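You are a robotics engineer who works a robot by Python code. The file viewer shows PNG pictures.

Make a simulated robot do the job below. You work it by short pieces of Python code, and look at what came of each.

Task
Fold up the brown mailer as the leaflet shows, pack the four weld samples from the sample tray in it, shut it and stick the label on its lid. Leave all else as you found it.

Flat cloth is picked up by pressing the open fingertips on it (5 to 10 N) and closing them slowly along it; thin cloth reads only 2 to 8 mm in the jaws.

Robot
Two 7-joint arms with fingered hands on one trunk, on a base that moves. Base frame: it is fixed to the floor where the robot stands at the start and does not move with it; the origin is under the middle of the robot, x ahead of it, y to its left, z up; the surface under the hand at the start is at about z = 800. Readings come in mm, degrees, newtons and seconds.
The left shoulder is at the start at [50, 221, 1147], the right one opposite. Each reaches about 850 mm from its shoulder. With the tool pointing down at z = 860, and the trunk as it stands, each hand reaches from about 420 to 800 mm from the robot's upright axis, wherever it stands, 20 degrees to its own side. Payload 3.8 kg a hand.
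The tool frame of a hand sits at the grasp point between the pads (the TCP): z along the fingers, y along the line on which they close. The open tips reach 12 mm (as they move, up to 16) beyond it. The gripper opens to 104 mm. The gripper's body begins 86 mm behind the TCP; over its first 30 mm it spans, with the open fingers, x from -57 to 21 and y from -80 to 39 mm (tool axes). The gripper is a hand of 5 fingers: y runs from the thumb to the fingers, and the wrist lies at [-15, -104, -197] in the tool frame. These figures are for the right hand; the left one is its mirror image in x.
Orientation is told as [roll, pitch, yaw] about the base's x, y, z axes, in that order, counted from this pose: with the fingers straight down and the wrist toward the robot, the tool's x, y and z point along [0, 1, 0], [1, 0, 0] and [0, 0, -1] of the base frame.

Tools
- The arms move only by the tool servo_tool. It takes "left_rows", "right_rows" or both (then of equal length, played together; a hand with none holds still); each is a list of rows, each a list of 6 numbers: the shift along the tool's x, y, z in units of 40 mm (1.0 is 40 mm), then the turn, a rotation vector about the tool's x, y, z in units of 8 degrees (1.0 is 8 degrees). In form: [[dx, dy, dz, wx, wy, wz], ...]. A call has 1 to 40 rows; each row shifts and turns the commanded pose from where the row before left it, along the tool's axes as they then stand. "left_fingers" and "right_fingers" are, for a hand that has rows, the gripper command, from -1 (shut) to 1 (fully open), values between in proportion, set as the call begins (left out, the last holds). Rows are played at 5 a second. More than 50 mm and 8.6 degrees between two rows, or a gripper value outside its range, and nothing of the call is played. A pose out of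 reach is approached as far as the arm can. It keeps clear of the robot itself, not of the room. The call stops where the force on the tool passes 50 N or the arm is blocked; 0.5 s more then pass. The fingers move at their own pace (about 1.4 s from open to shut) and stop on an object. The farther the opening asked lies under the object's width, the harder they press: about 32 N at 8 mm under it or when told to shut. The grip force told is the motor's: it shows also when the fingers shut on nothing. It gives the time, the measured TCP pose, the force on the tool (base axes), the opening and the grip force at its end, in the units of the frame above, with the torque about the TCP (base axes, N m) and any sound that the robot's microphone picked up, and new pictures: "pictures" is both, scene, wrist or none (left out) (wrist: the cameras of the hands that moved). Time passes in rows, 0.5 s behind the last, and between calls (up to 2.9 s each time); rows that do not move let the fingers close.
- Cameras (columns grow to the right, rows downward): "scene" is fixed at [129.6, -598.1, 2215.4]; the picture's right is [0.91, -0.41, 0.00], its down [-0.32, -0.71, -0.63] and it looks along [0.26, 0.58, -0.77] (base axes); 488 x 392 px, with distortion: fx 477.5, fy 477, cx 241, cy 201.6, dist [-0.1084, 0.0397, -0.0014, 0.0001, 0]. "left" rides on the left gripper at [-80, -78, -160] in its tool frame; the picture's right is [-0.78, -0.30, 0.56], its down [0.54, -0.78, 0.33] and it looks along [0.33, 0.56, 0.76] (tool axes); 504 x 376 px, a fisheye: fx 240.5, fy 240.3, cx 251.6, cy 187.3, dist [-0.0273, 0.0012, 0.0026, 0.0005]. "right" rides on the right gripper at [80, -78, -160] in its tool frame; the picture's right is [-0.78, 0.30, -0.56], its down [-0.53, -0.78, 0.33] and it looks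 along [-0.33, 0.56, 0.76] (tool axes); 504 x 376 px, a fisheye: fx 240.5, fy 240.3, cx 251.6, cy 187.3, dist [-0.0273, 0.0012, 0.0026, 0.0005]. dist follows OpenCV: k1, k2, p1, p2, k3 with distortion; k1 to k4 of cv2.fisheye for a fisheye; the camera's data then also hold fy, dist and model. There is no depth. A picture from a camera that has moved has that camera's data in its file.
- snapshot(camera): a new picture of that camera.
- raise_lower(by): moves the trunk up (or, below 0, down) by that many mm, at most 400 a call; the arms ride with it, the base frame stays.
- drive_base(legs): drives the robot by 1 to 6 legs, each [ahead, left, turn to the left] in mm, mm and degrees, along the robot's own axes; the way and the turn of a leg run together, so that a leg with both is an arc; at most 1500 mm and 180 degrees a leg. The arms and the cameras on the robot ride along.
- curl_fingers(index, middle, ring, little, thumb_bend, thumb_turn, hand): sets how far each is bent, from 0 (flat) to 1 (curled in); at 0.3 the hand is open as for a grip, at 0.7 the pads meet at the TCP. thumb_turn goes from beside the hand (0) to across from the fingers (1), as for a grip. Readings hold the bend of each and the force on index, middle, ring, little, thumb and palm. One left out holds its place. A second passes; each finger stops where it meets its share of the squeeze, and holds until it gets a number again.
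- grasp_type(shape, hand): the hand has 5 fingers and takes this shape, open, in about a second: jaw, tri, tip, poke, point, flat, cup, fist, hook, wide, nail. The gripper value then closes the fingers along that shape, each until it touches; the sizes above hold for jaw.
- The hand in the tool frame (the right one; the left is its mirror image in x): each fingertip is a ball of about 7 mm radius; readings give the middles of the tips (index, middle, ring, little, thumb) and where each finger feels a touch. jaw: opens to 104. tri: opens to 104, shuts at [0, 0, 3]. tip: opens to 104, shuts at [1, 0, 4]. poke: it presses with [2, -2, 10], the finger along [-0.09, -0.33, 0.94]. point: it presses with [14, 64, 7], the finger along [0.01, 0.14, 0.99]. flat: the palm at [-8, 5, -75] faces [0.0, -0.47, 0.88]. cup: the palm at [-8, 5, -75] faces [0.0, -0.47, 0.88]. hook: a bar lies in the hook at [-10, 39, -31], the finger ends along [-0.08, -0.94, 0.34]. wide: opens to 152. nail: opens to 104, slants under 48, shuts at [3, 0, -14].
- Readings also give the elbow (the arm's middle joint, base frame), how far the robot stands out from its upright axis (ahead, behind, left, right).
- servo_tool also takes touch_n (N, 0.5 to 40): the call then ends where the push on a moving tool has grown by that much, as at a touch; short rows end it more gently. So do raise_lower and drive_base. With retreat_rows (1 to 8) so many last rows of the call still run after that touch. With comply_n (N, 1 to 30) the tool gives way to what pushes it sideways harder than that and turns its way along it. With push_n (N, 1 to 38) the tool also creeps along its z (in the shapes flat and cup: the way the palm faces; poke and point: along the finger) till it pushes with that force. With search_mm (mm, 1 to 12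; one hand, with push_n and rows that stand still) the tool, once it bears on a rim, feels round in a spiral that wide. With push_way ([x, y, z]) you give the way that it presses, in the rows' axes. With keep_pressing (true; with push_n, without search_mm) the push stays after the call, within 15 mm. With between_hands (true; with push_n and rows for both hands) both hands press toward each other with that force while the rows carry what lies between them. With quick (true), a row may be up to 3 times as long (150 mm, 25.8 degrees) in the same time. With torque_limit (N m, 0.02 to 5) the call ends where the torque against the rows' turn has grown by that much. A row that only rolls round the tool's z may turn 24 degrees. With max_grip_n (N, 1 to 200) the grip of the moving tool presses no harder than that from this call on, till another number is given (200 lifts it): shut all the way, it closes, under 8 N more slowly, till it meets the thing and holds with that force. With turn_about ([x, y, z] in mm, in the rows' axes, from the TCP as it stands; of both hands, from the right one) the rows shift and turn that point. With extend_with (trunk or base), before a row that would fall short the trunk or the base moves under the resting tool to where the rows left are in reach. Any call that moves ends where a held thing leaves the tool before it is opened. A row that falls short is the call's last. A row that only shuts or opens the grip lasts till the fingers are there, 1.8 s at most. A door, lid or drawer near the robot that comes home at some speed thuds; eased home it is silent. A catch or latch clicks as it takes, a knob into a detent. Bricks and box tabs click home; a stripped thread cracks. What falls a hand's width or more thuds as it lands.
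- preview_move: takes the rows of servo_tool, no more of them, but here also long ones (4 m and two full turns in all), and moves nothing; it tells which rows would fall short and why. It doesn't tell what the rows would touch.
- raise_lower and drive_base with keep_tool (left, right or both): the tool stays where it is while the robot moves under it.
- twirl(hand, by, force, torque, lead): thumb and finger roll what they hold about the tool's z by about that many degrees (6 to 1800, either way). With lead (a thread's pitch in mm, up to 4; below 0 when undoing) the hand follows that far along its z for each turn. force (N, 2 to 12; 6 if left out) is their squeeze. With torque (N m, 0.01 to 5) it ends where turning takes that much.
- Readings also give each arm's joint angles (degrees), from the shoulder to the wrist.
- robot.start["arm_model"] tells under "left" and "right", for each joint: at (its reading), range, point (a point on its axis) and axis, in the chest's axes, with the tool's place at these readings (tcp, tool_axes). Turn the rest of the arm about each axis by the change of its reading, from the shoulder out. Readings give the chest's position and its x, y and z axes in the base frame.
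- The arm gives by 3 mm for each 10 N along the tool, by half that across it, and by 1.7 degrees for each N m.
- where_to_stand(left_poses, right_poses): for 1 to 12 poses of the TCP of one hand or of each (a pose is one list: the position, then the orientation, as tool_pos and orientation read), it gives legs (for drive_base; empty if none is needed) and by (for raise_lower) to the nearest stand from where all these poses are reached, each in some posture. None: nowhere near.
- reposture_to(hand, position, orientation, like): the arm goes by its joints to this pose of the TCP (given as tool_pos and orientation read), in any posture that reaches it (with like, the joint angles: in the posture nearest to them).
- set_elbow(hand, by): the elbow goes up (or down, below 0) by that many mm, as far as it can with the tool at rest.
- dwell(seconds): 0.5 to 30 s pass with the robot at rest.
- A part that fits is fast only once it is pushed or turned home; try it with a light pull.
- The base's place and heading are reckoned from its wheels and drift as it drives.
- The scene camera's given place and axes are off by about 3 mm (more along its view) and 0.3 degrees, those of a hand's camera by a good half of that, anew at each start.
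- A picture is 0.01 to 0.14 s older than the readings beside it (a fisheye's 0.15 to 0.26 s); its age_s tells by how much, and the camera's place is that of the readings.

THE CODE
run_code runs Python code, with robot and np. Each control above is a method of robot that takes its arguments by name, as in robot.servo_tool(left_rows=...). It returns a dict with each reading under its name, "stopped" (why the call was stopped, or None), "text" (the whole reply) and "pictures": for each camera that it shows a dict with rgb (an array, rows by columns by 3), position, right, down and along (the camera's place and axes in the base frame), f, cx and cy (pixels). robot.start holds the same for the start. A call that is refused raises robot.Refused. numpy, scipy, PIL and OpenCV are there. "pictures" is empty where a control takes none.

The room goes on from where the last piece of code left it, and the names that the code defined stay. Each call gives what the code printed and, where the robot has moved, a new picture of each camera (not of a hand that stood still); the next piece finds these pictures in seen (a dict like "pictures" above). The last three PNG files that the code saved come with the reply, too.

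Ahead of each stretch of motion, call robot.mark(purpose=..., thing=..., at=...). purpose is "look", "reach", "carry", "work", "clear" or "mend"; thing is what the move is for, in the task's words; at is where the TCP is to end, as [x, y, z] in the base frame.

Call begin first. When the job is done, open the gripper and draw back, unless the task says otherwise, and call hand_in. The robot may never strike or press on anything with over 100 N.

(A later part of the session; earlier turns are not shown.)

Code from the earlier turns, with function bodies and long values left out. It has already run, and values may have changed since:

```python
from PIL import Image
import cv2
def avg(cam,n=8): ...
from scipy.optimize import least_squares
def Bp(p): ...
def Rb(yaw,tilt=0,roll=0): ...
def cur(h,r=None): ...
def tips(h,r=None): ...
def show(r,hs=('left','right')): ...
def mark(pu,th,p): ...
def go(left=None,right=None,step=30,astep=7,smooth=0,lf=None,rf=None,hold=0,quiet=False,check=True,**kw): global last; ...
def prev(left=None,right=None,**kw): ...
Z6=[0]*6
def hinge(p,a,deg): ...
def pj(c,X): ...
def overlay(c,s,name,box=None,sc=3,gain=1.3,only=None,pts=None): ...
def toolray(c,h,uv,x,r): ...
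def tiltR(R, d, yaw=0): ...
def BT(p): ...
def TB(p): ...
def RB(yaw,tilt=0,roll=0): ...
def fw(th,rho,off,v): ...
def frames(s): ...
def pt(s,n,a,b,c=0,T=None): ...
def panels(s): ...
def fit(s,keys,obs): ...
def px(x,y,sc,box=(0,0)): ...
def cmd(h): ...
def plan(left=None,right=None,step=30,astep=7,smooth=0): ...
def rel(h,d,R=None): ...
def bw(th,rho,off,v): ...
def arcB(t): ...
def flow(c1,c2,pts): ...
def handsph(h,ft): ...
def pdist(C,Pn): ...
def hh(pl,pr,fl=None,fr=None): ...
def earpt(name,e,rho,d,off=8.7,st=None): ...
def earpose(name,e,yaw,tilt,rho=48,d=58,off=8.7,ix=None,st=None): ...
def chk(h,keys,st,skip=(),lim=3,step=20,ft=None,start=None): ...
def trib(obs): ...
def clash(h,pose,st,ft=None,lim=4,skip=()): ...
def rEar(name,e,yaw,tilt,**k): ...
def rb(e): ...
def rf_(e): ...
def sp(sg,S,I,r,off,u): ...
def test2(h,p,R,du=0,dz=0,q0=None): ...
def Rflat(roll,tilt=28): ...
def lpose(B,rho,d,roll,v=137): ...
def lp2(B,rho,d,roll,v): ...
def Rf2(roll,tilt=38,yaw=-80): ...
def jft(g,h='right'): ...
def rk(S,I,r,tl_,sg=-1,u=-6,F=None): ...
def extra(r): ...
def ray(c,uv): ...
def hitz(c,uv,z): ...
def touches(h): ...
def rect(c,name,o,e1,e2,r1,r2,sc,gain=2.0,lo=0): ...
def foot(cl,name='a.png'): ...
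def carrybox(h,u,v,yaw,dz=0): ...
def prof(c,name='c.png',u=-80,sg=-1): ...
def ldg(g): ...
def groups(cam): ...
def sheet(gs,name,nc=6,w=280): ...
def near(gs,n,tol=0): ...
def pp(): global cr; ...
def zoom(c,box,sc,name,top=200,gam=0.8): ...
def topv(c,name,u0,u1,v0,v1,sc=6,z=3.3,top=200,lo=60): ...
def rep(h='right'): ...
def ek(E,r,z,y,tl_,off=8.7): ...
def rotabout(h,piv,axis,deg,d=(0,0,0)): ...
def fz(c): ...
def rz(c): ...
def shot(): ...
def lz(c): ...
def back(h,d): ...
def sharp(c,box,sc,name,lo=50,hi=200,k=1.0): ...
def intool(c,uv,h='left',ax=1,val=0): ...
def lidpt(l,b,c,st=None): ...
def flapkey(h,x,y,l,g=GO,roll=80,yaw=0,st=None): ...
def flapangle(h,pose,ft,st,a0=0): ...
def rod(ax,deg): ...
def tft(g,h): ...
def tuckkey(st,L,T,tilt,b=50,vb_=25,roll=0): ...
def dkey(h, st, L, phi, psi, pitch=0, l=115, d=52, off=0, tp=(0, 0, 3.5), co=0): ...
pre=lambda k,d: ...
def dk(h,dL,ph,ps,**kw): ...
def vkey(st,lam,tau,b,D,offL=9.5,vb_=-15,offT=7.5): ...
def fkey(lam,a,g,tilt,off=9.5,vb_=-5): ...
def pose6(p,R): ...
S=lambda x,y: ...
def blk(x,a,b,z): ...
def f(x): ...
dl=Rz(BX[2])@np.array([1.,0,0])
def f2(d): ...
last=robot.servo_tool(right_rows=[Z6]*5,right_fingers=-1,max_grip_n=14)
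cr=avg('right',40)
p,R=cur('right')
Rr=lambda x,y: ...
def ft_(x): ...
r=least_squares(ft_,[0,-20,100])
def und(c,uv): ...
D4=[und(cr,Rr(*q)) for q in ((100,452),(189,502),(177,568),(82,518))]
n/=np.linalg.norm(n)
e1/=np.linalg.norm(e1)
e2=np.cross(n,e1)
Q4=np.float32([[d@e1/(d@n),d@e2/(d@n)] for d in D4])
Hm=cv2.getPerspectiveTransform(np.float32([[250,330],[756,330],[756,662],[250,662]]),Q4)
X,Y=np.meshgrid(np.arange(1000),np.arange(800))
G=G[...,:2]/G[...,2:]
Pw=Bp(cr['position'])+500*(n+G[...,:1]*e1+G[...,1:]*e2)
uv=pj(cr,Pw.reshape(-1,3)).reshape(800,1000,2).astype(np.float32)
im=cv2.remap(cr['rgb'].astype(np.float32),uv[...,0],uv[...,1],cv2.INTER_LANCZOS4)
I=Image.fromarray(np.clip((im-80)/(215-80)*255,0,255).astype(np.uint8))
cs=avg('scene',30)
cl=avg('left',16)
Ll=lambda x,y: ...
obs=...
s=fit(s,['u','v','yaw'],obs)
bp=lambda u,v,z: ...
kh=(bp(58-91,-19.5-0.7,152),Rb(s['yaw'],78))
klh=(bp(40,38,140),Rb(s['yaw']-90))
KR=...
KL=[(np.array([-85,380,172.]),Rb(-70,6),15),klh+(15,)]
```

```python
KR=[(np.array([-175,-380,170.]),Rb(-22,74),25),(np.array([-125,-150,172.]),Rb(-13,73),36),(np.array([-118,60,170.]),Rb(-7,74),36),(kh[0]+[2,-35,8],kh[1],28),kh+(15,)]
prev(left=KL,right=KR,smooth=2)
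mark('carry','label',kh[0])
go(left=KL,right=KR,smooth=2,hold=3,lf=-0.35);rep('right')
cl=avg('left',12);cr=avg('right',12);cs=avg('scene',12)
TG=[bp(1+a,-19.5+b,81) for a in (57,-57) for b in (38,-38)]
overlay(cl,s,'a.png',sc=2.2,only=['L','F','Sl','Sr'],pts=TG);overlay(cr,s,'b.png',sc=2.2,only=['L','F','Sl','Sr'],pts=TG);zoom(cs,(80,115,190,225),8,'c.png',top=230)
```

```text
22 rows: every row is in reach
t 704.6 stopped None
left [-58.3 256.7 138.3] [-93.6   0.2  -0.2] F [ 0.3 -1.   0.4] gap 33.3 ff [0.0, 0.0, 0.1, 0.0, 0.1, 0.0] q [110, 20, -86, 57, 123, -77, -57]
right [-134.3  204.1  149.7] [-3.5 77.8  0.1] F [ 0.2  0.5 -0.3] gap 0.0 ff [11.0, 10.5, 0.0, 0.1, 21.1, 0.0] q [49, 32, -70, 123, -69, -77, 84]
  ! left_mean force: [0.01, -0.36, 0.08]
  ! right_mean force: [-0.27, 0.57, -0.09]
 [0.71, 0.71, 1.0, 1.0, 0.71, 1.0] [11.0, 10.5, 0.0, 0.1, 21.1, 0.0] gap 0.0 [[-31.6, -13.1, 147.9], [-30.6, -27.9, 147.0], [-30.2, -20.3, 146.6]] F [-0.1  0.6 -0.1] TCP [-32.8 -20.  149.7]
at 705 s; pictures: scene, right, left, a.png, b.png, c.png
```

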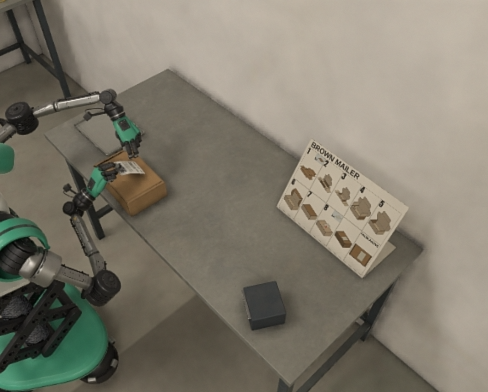

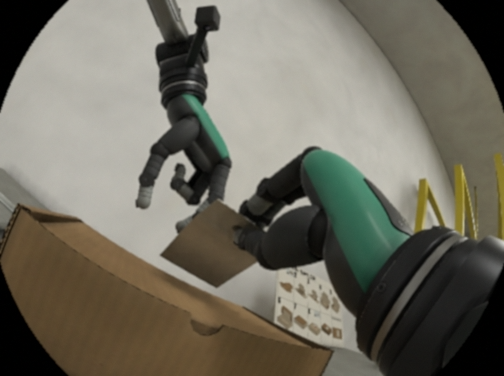

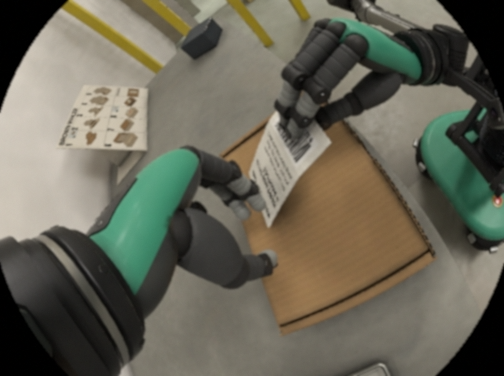

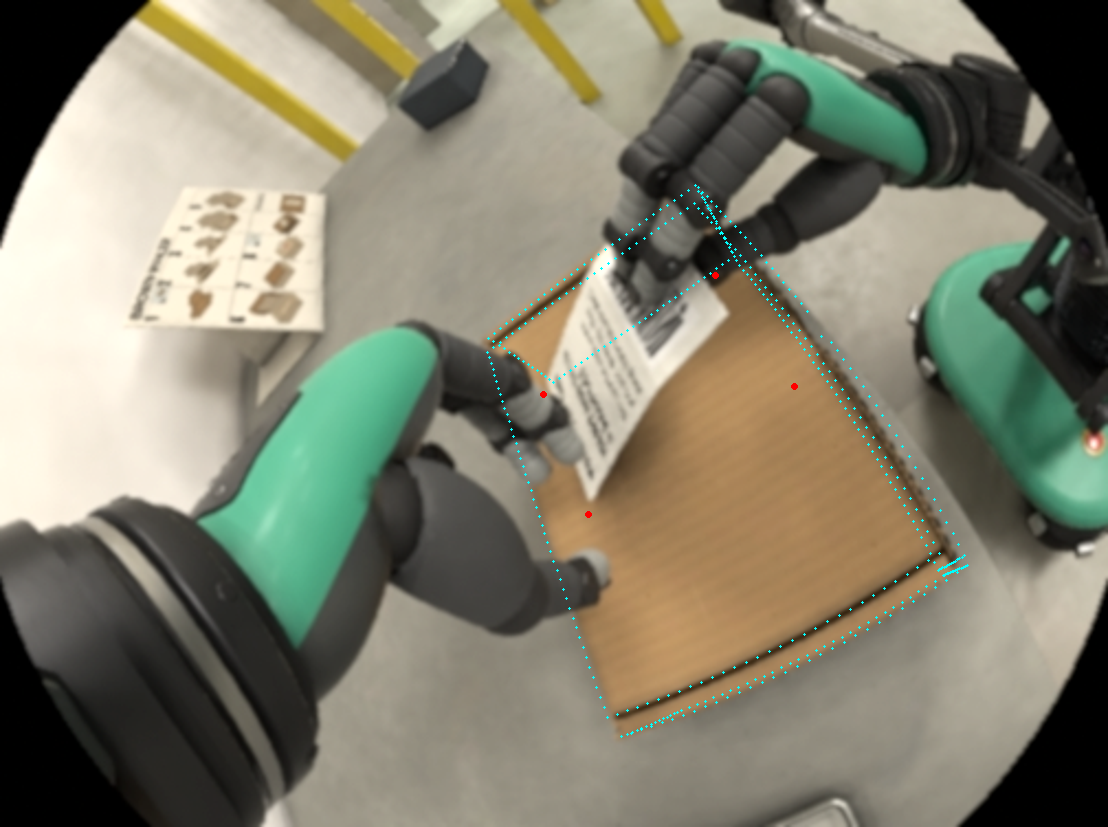

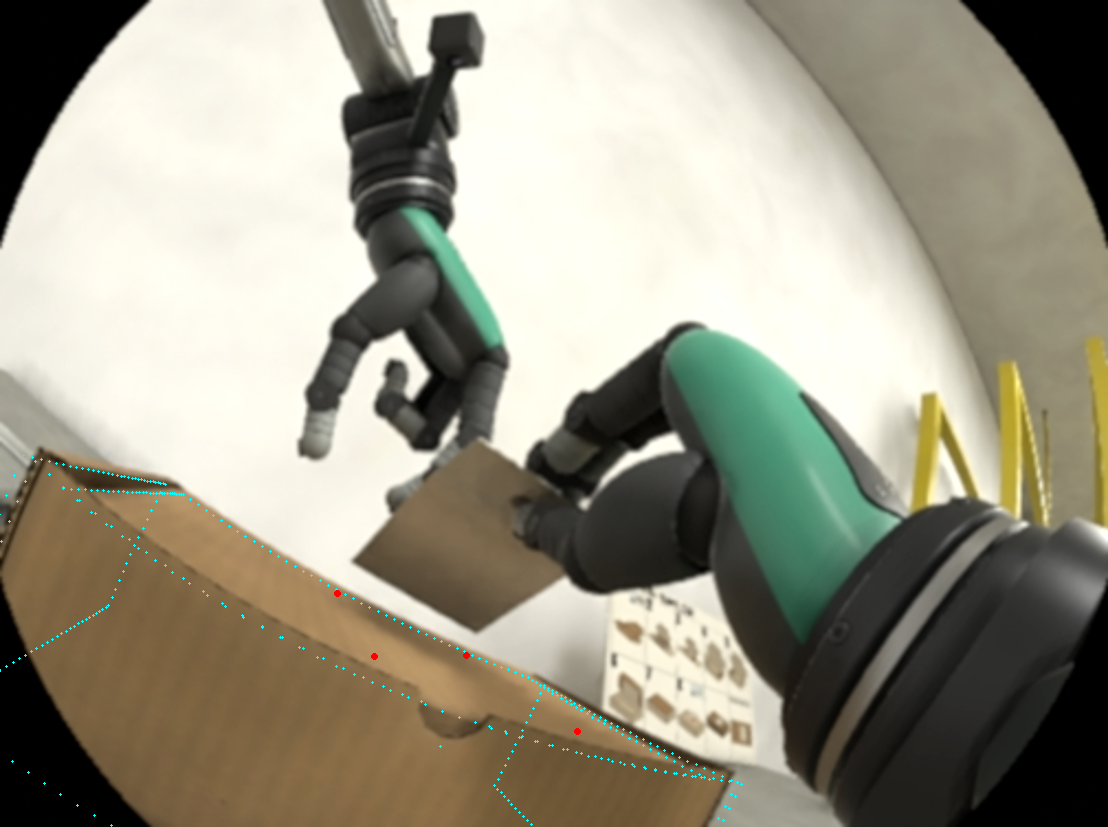

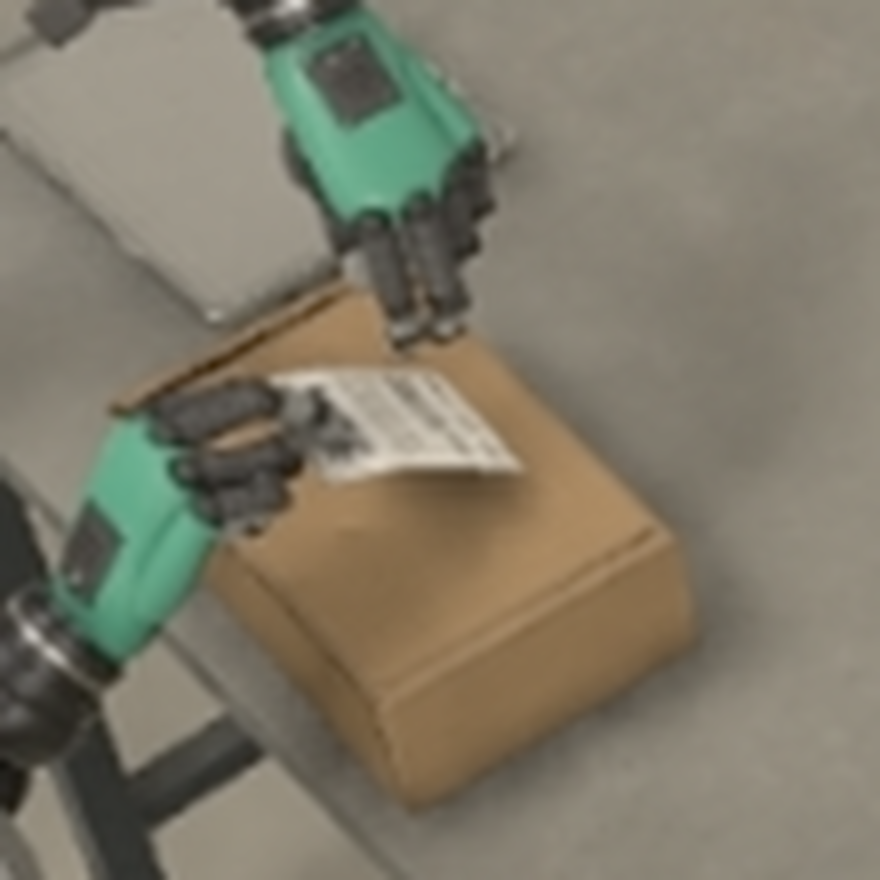

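```python
import inspect
print(cur('right')[0], cur('left')[0])
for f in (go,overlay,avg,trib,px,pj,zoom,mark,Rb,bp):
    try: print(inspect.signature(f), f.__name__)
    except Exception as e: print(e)
cl=avg('left',4); cr=avg('right',4); cs=avg('scene',4)
print(s)
print(TG)
```

```text
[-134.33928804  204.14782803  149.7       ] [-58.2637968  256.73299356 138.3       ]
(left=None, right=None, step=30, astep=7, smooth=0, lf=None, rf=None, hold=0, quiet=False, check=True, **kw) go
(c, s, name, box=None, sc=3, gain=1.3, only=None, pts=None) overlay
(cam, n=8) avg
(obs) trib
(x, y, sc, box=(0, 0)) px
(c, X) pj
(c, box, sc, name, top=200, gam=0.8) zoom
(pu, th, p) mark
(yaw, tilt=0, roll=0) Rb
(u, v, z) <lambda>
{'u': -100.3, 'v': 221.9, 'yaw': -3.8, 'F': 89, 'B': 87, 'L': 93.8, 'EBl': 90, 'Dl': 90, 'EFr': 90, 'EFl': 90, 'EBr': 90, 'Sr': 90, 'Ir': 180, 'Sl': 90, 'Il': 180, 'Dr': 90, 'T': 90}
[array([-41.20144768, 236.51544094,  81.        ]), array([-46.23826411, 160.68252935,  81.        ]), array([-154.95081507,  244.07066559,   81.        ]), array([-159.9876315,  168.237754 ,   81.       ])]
at 705 s; pictures: none, as the robot has not moved
```

```python
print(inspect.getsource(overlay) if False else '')
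overlay(cl,s,'a.png',sc=2.2,pts=TG)
overlay(cr,s,'b.png',sc=2.2,pts=TG)
zoom(cs,(80,115,190,225),8,'c.png')
```

```text
at 705 s; pictures: a.png, b.png, c.png
```

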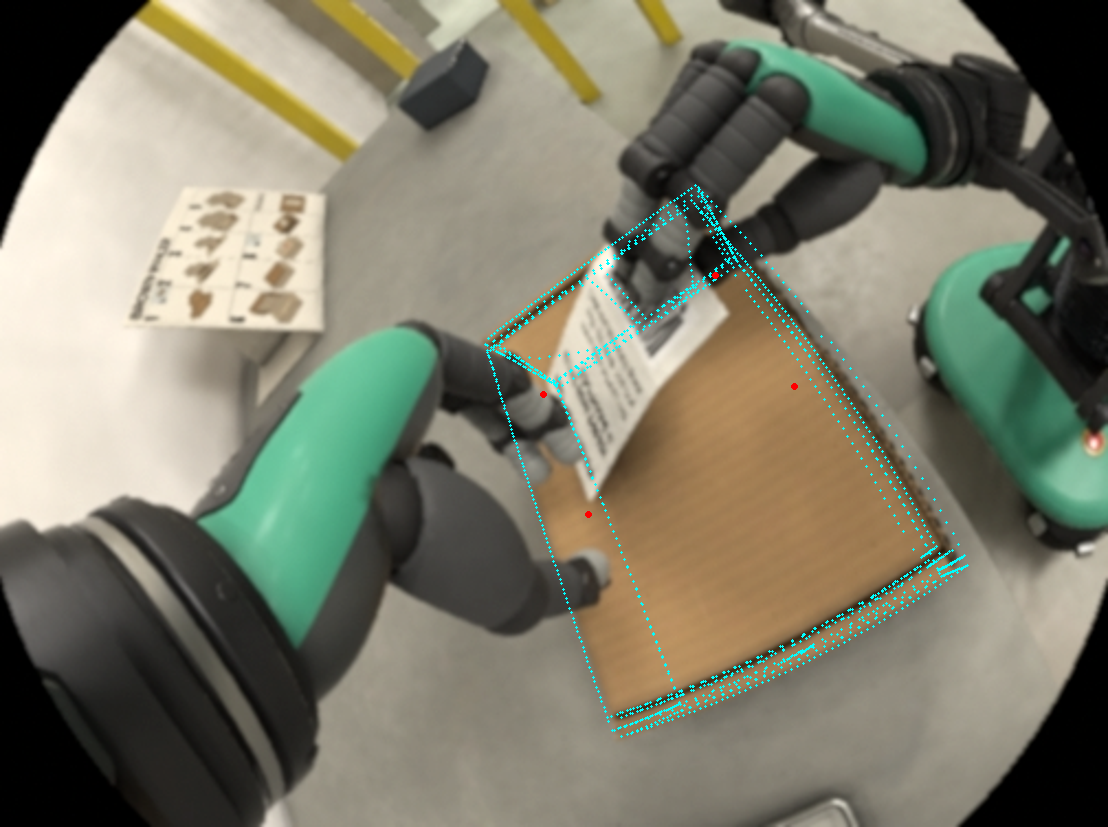

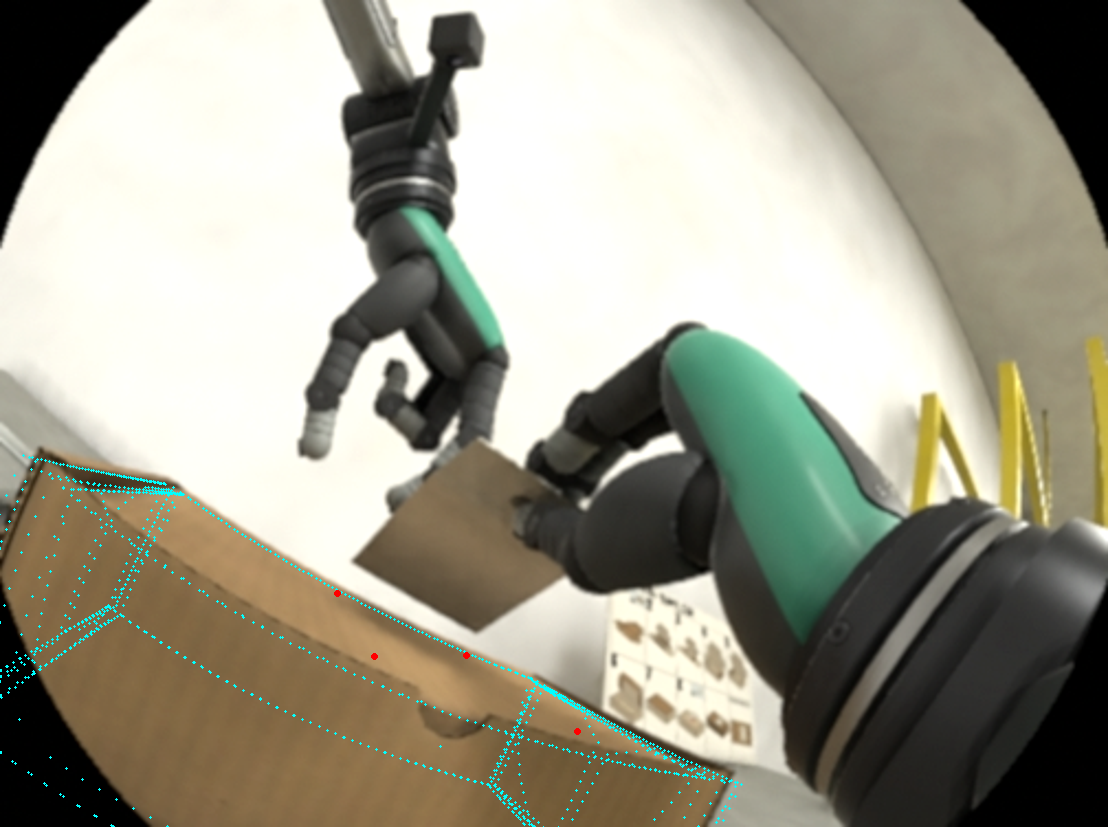

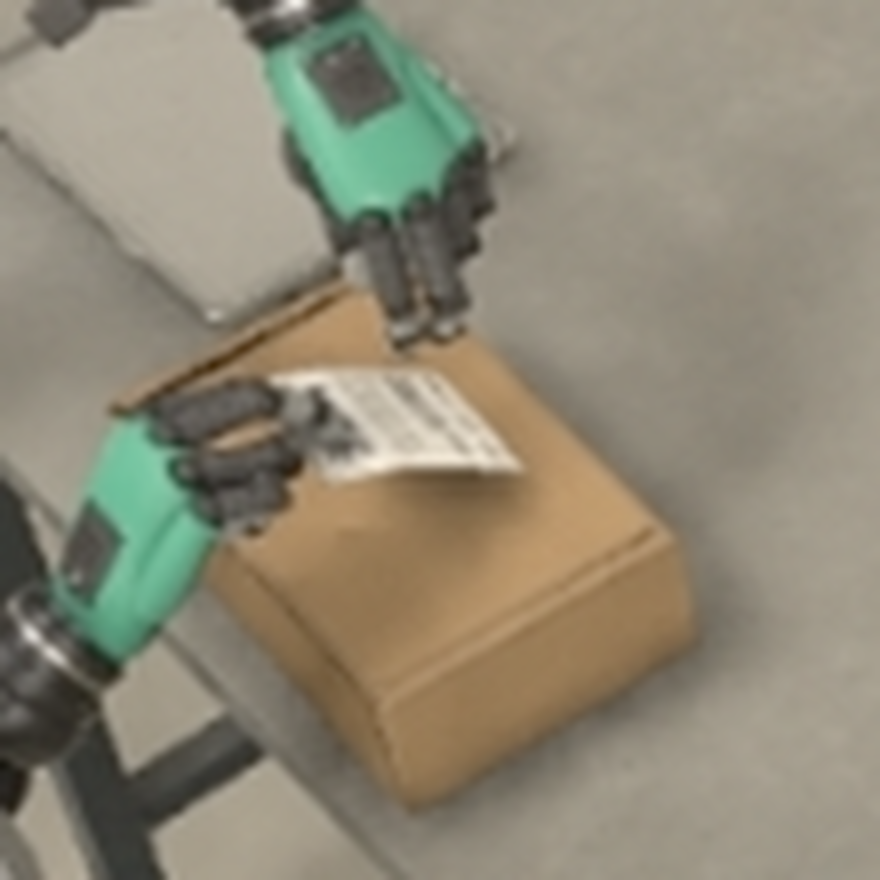

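```python
def tob(p):
    a=np.radians(s['yaw']); d=np.array(p)[:2]-[s['u'],s['v']]
    return np.array([np.cos(a)*d[0]+np.sin(a)*d[1], -np.sin(a)*d[0]+np.cos(a)*d[1], p[2]])
r=trib([(cl,px(591,500,2.2)),(cr,px(354,561,2.2))]); print(r)
r2=trib([(cl,px(728,314,2.2)),(cr,px(482,439,2.2))]); print(r2)
r3=trib([(cl,px(548,375,2.2)),(cr,px(476,632,2.2))]); print(r3)
for x in (r,r2,r3):
    p=x[0] if isinstance(x,tuple) else x
    print(tob(p))
print(tips('right'));print(tips('left'))
```

```text
(array([-53. , 239.7,  99.6]), array([-0.2, -0.5, -0.6, -0. ]))
(array([-145.4,  242.5,  156.6]), array([-0.2, -1.1, -1.1,  0.1]))
(array([-58.9, 166.8,  96.6]), array([ 0.4,  1.5,  1.5, -0.2]))
[46.01633402 20.89562162 99.6       ]
[-46.36608857  17.56575734 156.6       ]
[ 44.9606727  -52.23512143  96.6       ]
[[-130.54199105  209.93184927  151.9238781 ]
 [-130.96867013  196.43378856  150.8146883 ]
 [-199.57346753  183.27864359  159.9214953 ]
 [-205.40863094  171.30417816  158.97648436]
 [-132.69494934  203.85177859  144.12339664]]
[[-69.14369418 233.75535733 133.91524613]
 [-51.7718692  232.76239942 133.8541601 ]
 [-31.81547187 261.57382152 193.2869302 ]
 [-21.74176447 262.06516737 199.84810376]
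 [-56.71659935 281.47509131 135.51346474]]
at 705 s; pictures: none, as the robot has not moved
```

```python
pr1=bp(-22,-23,134); pr2=bp(-33,-23,113)
pl1=bp(41,12,136); pl2=bp(41,-18,118)
mark('carry','label onto the lid',pr2)
r=go(right=[(pr1,Rb(-3.5,77),8),(pr2,Rb(-3.5,62),6)],left=[(pl1,Rb(-93.6),12),(pl2,Rb(-93.6),8)],astep=4,touch_n=6)
rep('right');rep('left')
cl=avg('left',4); cr=avg('right',4); cs=avg('scene',4)
overlay(cl,s,'a.png',sc=2.2,pts=TG,only=[])
overlay(cr,s,'b.png',sc=2.2,pts=TG,only=[])
zoom(cs,(80,115,190,225),8,'c.png')
```

```text
t 707.5 stopped None
left [-60.9 200.4 117.6] [-93.6   0.2  -0.2] F [ 0.1  0.6 -0.7] gap 33.3 ff [0.0, 0.1, 0.1, 0.0, 0.1, 0.0] q [108, 12, -86, 53, 120, -74, -55]
right [-134.1  202.8  112.8] [-3.6 61.9 -0.4] F [-0.   0.5  0.3] gap 0.0 ff [11.0, 10.9, 0.0, 0.0, 21.6, 0.1] q [47, 32, -67, 127, -52, -79, 75]
 [0.71, 0.71, 1.0, 1.0, 0.71, 1.0] [11.0, 10.9, 0.0, 0.0, 21.6, 0.1] gap 0.0 [[-30.9, -13.4, 111.5], [-31.0, -29.4, 109.9], [-30.9, -21.4, 109.6]] F [-0.   0.5  0.3] TCP [-32.4 -21.3 112.8]
 [0.57, 0.57, 0.95, 0.96, 0.57, 1.0] [0.0, 0.1, 0.1, 0.0, 0.1, 0.0] gap 33.3 [] F [ 0.1  0.6 -0.7] TCP [ 40.8 -18.8 117.6]
at 708 s; pictures: scene, right, left, a.png, b.png, c.png
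```

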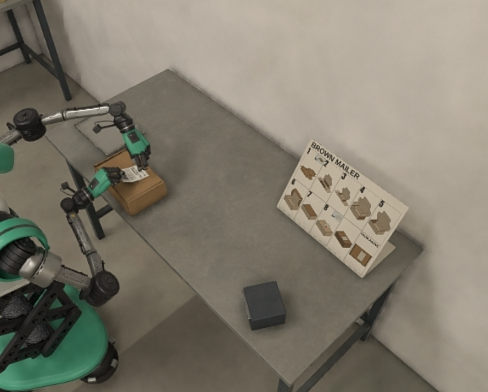

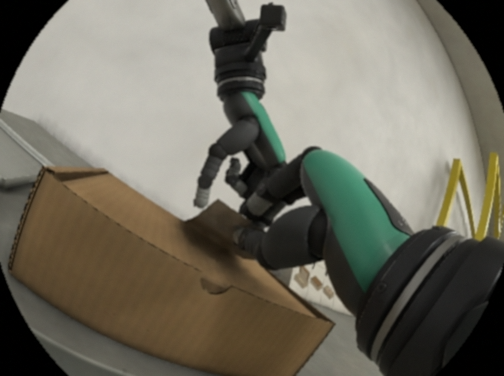

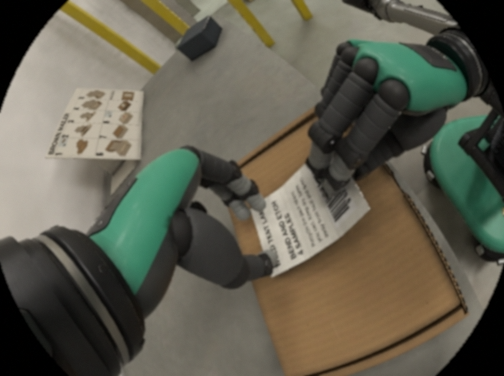

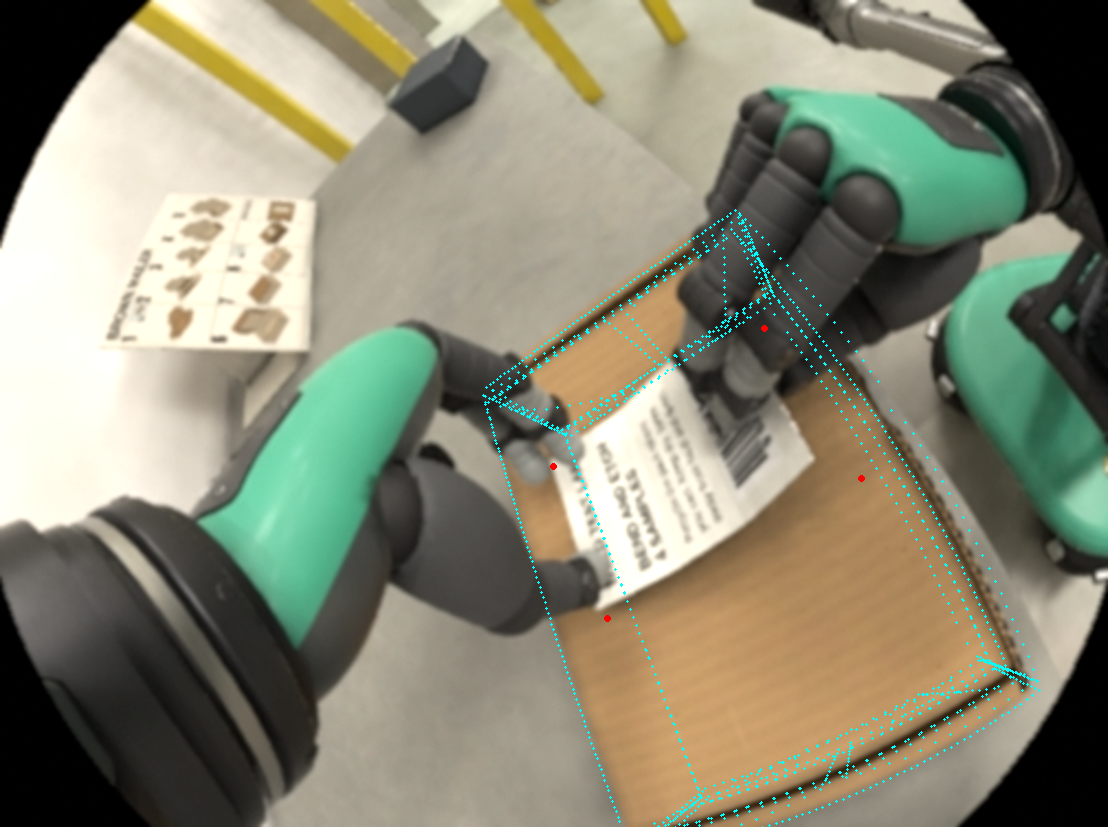

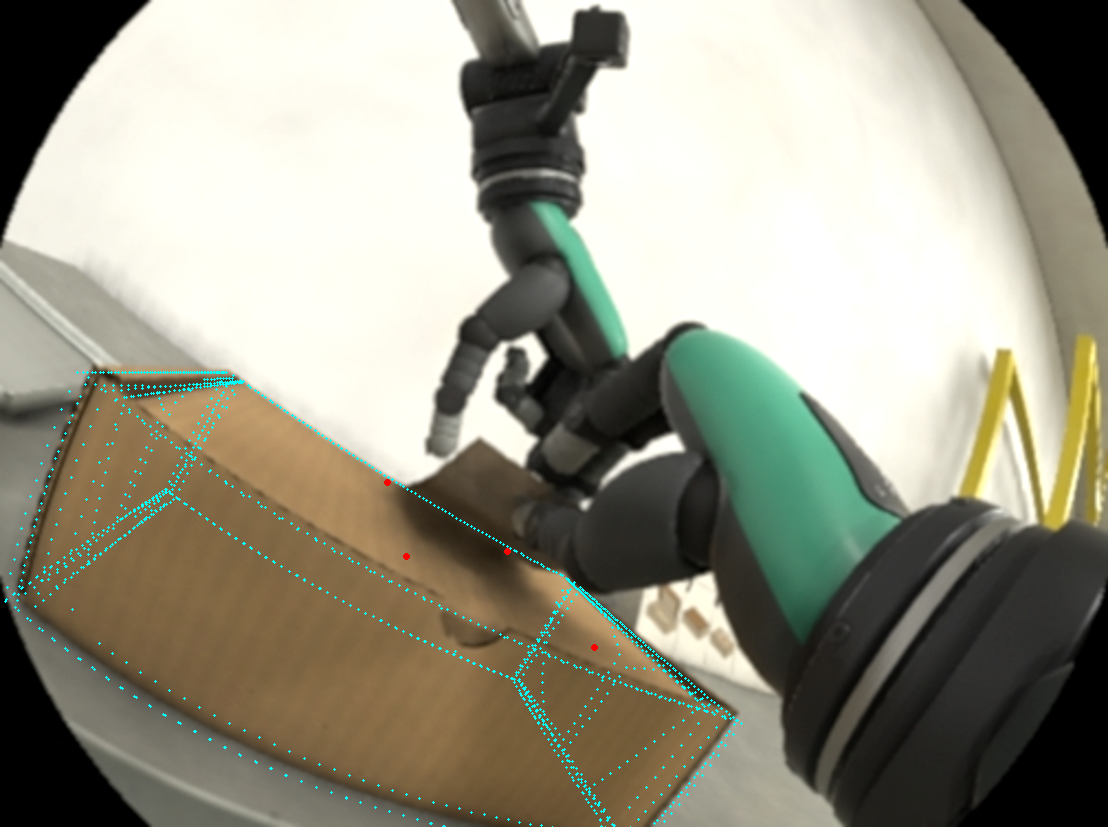

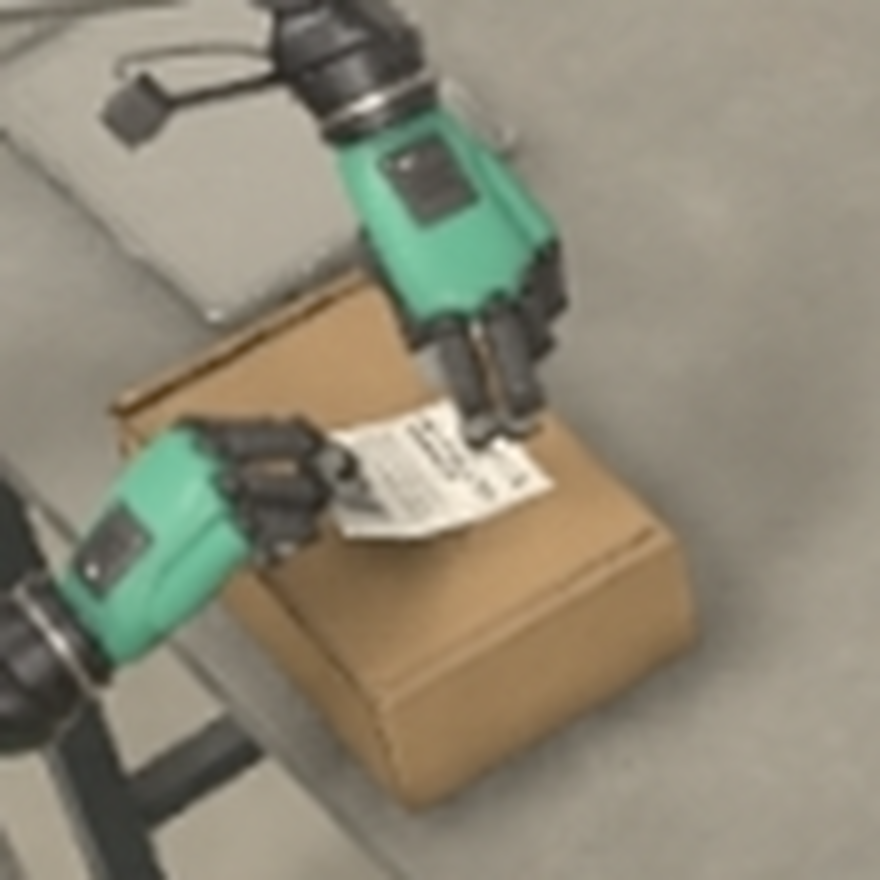

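```python
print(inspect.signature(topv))
topv(cl,'a.png',-210,10,80,360,4,81)
zoom(cl,(220,130,420,320),5,'b.png',top=255,gam=1)
print(tob(hitz(cl,px(597,609,2.2),81)) if 'hitz' in globals() else '')
```

```text
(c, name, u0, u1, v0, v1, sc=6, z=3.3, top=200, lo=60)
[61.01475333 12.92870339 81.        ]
at 708 s; pictures: a.png, b.png
```

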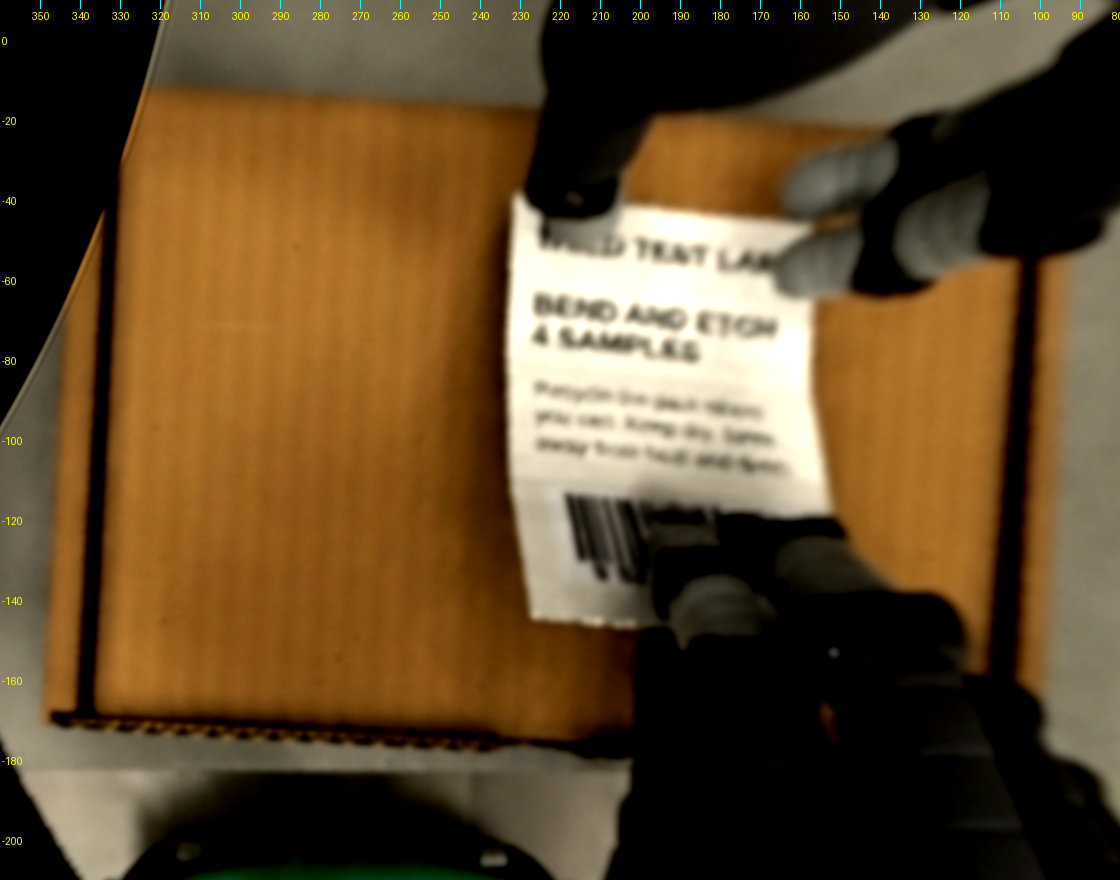

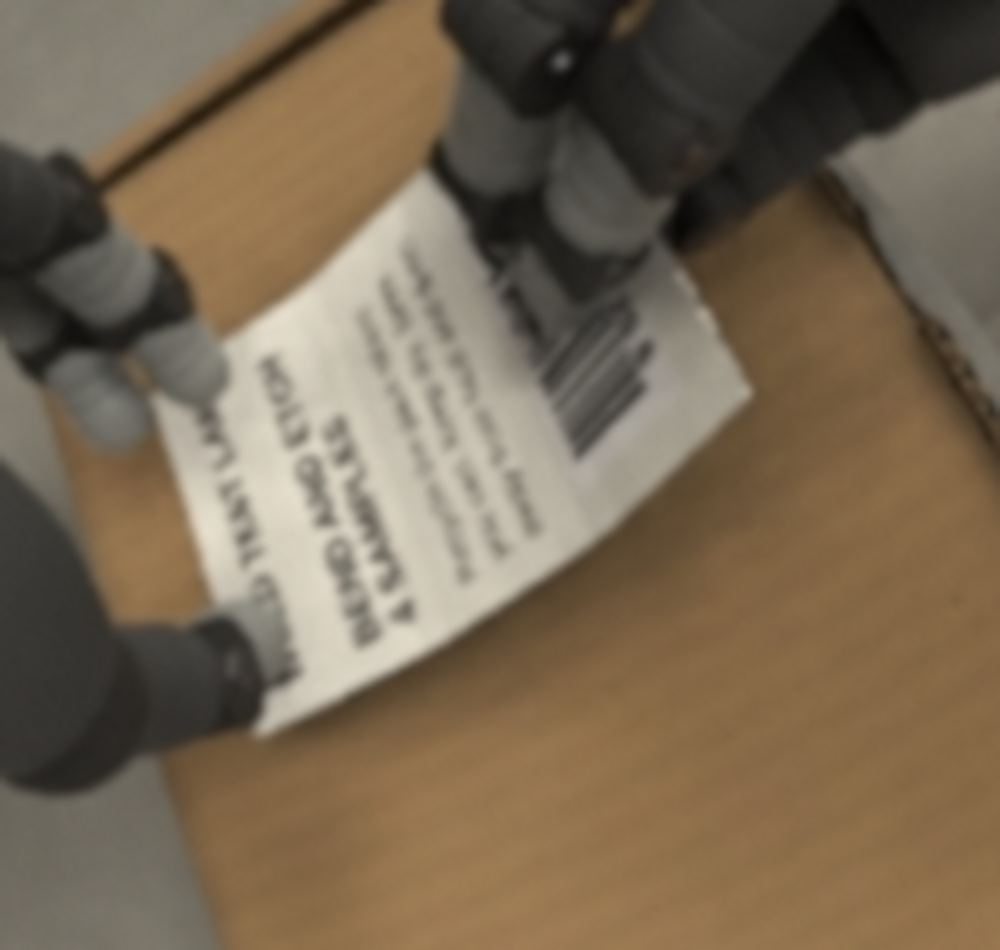

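```python
p=bp(42,-23.5,92)
mark('work','press the label on the lid',p)
r=go(left=[(bp(42,-23.5,104),Rb(-93.6),10),(p,Rb(-93.6),4)],touch_n=4)
rep('left');rep('right')
r=robot.servo_tool(left_rows=[Z6]*5,push_n=9,keep_pressing=True); last=r; show(r)
rep('left');rep('right')
cl=avg('left',4); cr=avg('right',4)
zoom(cl,(220,130,420,320),5,'a.png',top=255,gam=1)
zoom(cr,(120,150,320,320),5,'b.png',top=160,gam=0.8)
```

```text
t 709.1 stopped None
left [-58.3 195.7  93. ] [-94.   -0.4  -0. ] F [ 0.2 -0.4  3. ] gap 33.3 ff [0.3, 0.2, 0.1, 0.0, 1.9, 0.0] q [108, 12, -89, 53, 121, -71, -57]
 [0.57, 0.57, 0.95, 0.96, 0.57, 1.0] [0.3, 0.2, 0.1, 0.0, 1.9, 0.0] gap 33.3 [[39.8, 4.9, 80.9]] F [ 0.2 -0.4  3. ] TCP [ 43.6 -23.3  93. ]
 [0.71, 0.71, 1.0, 1.0, 0.71, 1.0] [10.5, 11.0, 0.0, 0.1, 21.5, 0.0] gap 0.0 [[-30.8, -14.6, 110.2], [-30.3, -29.4, 108.7], [-30.8, -21.2, 109.7]] F [ 0.4  0.7 -0.8] TCP [-32.  -21.1 112.4]
t 710.4 stopped None
left [-59.4 194.6  91.6] [-94.1  -0.2   0.2] F [-0.9 -0.   8.5] gap 33.5 ff [0.0, 3.7, 0.1, 0.0, 4.9, 0.0] q [107, 12, -89, 53, 121, -71, -57]
right [-134.6  201.9  112.6] [-3.4 62.  -0.3] F [ 1.8  1.2 -0.3] gap 0.0 ff [10.4, 11.0, 0.1, 0.0, 21.4, 0.0] q [47, 31, -67, 127, -52, -79, 75]
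  ! left_mean force: [-0.18, -0.07, 7.5]
  ! right_mean force: [1.4, 0.42, -0.92]
 [0.57, 0.58, 0.95, 0.96, 0.57, 1.0] [0.0, 3.7, 0.1, 0.0, 4.9, 0.0] gap 33.5 [[55.5, -46.7, 80.2], [39.8, 5.1, 79.6]] F [-0.2 -0.   7.5] TCP [ 42.6 -24.5  91.6]
 [0.71, 0.71, 1.0, 1.0, 0.71, 1.0] [10.4, 11.0, 0.1, 0.0, 21.4, 0.0] gap 0.0 [[-32.0, -15.1, 110.9], [-31.3, -30.7, 110.1], [-31.3, -22.9, 109.4]] F [ 1.5 -0.1 -0.9] TCP [-32.9 -22.2 112.6]
at 710 s; pictures: scene, left, a.png, b.png
```

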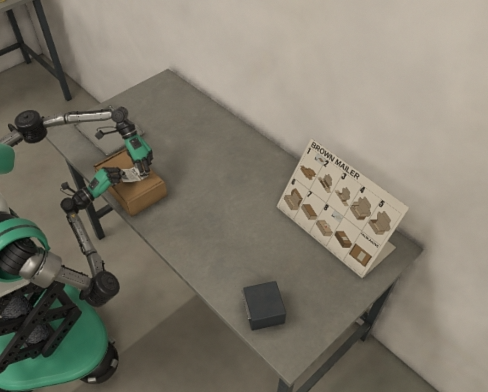

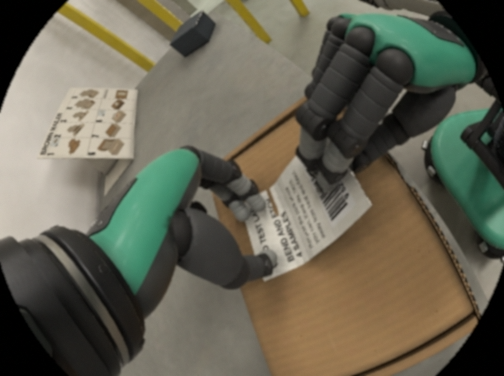

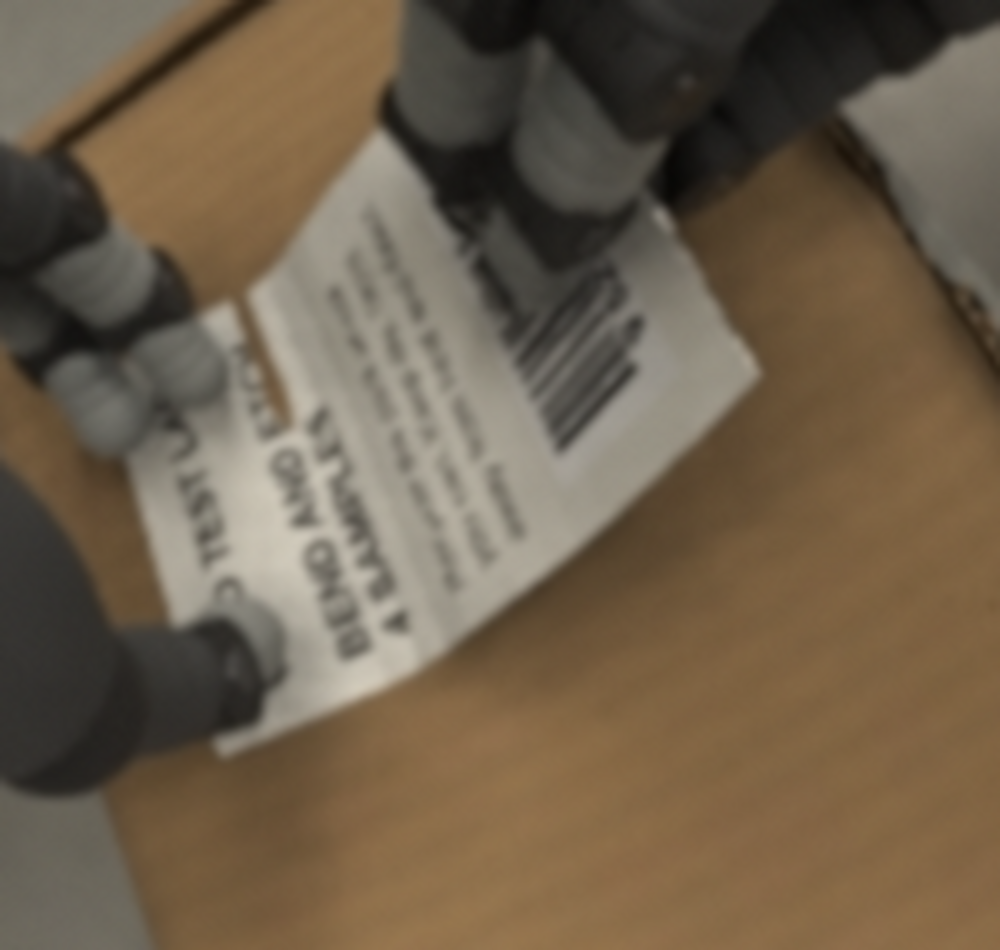

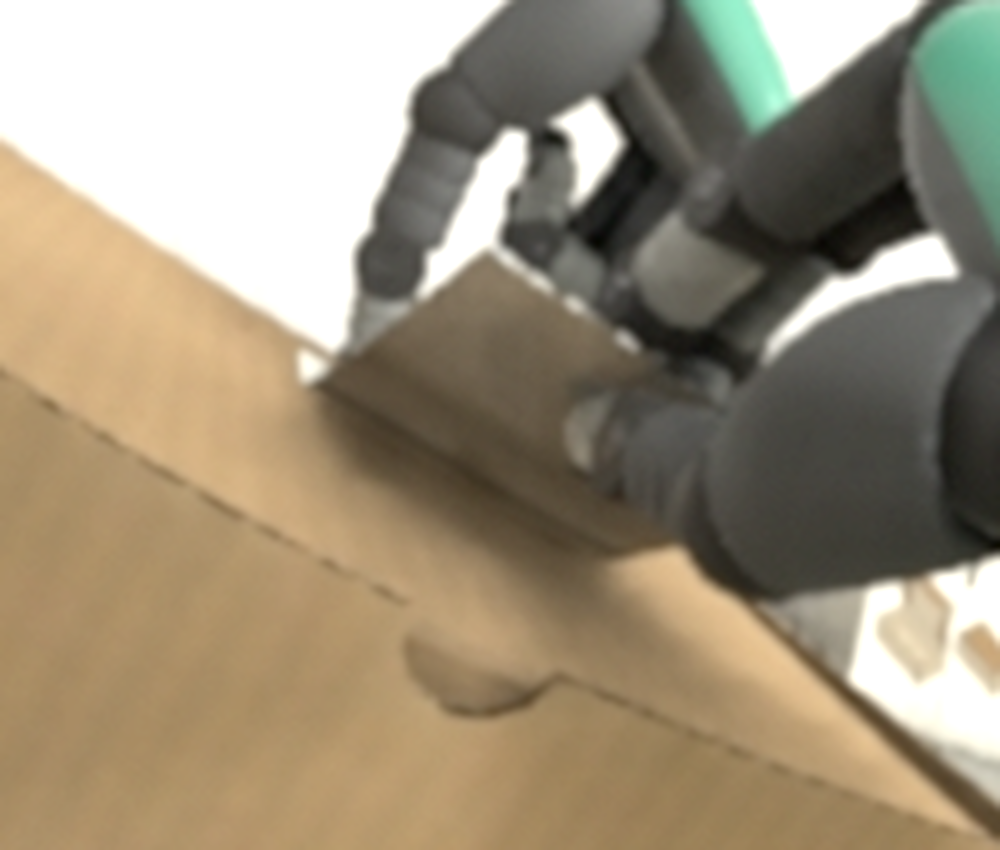

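```python
R=Rb(-3.5,62)
p0=cur('right')[0]
pe=bp(-100,-45,160)
mark('clear','label',pe)
r=go(right=[(bp(-33.5,-22,114.5),R,1.0),(bp(-45,-22,119),R,6),(bp(-66,-22,129),R,10),(pe,Rb(-3.5,55),20)],rf=-0.72)
rep('left');rep('right')
cl=avg('left',4); cr=avg('right',4)
zoom(cl,(220,130,420,320),5,'a.png',top=255,gam=1)
zoom(cr,(120,120,320,290),5,'b.png',top=220,gam=0.9)
topv(cl,'c.png',-210,10,80,360,4,80,top=255,lo=0)
```

```text
Traceback (most recent call last):
  File "code317", line 5, in <module>
    r=go(right=[(bp(-33.5,-22,114.5),R,1.0),(bp(-45,-22,119),R,6),(bp(-66,-22,129),R,10),(pe,Rb(-3.5,55),20)],rf=-0.72)
  File "code13", line 7, in go
    if 'fall short' in t and 'would fall short' in t: raise RuntimeError(t)
                                                      ^^^^^^^^^^^^^^^^^^^^^
RuntimeError: right hand would fall short: row 9 (row 9: joint 4 at its end (1 is at the shoulder); short by 4.0 mm and 1.0 degrees; the last pose is in reach with the trunk moved by 50.0 mm; with extend_with the robot looks for a place from which the rows are in reach)
right fingertips at the last pose, as now bent (base frame): [[165.0, 638.0, 961.0], [169.0, 624.0, 959.0], [116.0, 592.0, 994.0], [114.0, 579.0, 995.0], [162.0, 631.0, 955.0]]
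at 710 s; pictures: scene
```

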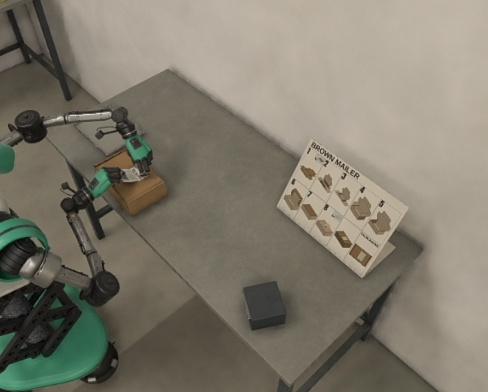

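```python
R=Rb(-3.5,62)
pe=bp(-15,-190,165)
keys=[(bp(-33.5,-22,114.5),R,1.0),(bp(-45,-22,119),R,6),(bp(-66,-22,129),R,10),(bp(-60,-85,152),Rb(-3.5,60),25),(pe,Rb(-3.5,55),30)]
mark('clear','label',pe)
r=go(right=keys,rf=-0.72)
rep('left');rep('right')
cl=avg('left',4); cr=avg('right',4)
zoom(cl,(220,130,420,320),5,'a.png',top=255,gam=1)
zoom(cr,(0,60,300,320),3.5,'b.png',top=220,gam=0.9)
topv(cl,'c.png',-210,10,80,360,4,80,top=255,lo=0)
```

```text
t 714.1 stopped None
right [-127.4   33.7  163.4] [-3.5 55.3 -0. ] F [0.4 1.  0.3] gap 14.7 ff [0.1, 0.1, 0.0, 0.0, 1.0, 0.0] q [43, 70, -42, 142, -20, -66, 84]
 [0.57, 0.57, 0.95, 0.96, 0.57, 1.0] [0.0, 7.6, 0.0, 0.1, 0.1, 0.0] gap 33.3 [[56.1, -45.8, 78.9]] F [-0.6 -0.6  7.9] TCP [ 43.  -24.4  91.1]
 [0.64, 0.64, 0.95, 0.96, 0.64, 1.0] [0.1, 0.1, 0.0, 0.0, 1.0, 0.0] gap 14.7 [[-17.3, -188.5, 152.0]] F [0.4 1.  0.3] TCP [ -14.6 -189.6  163.4]
at 714 s; pictures: scene, right, a.png, b.png, c.png
```

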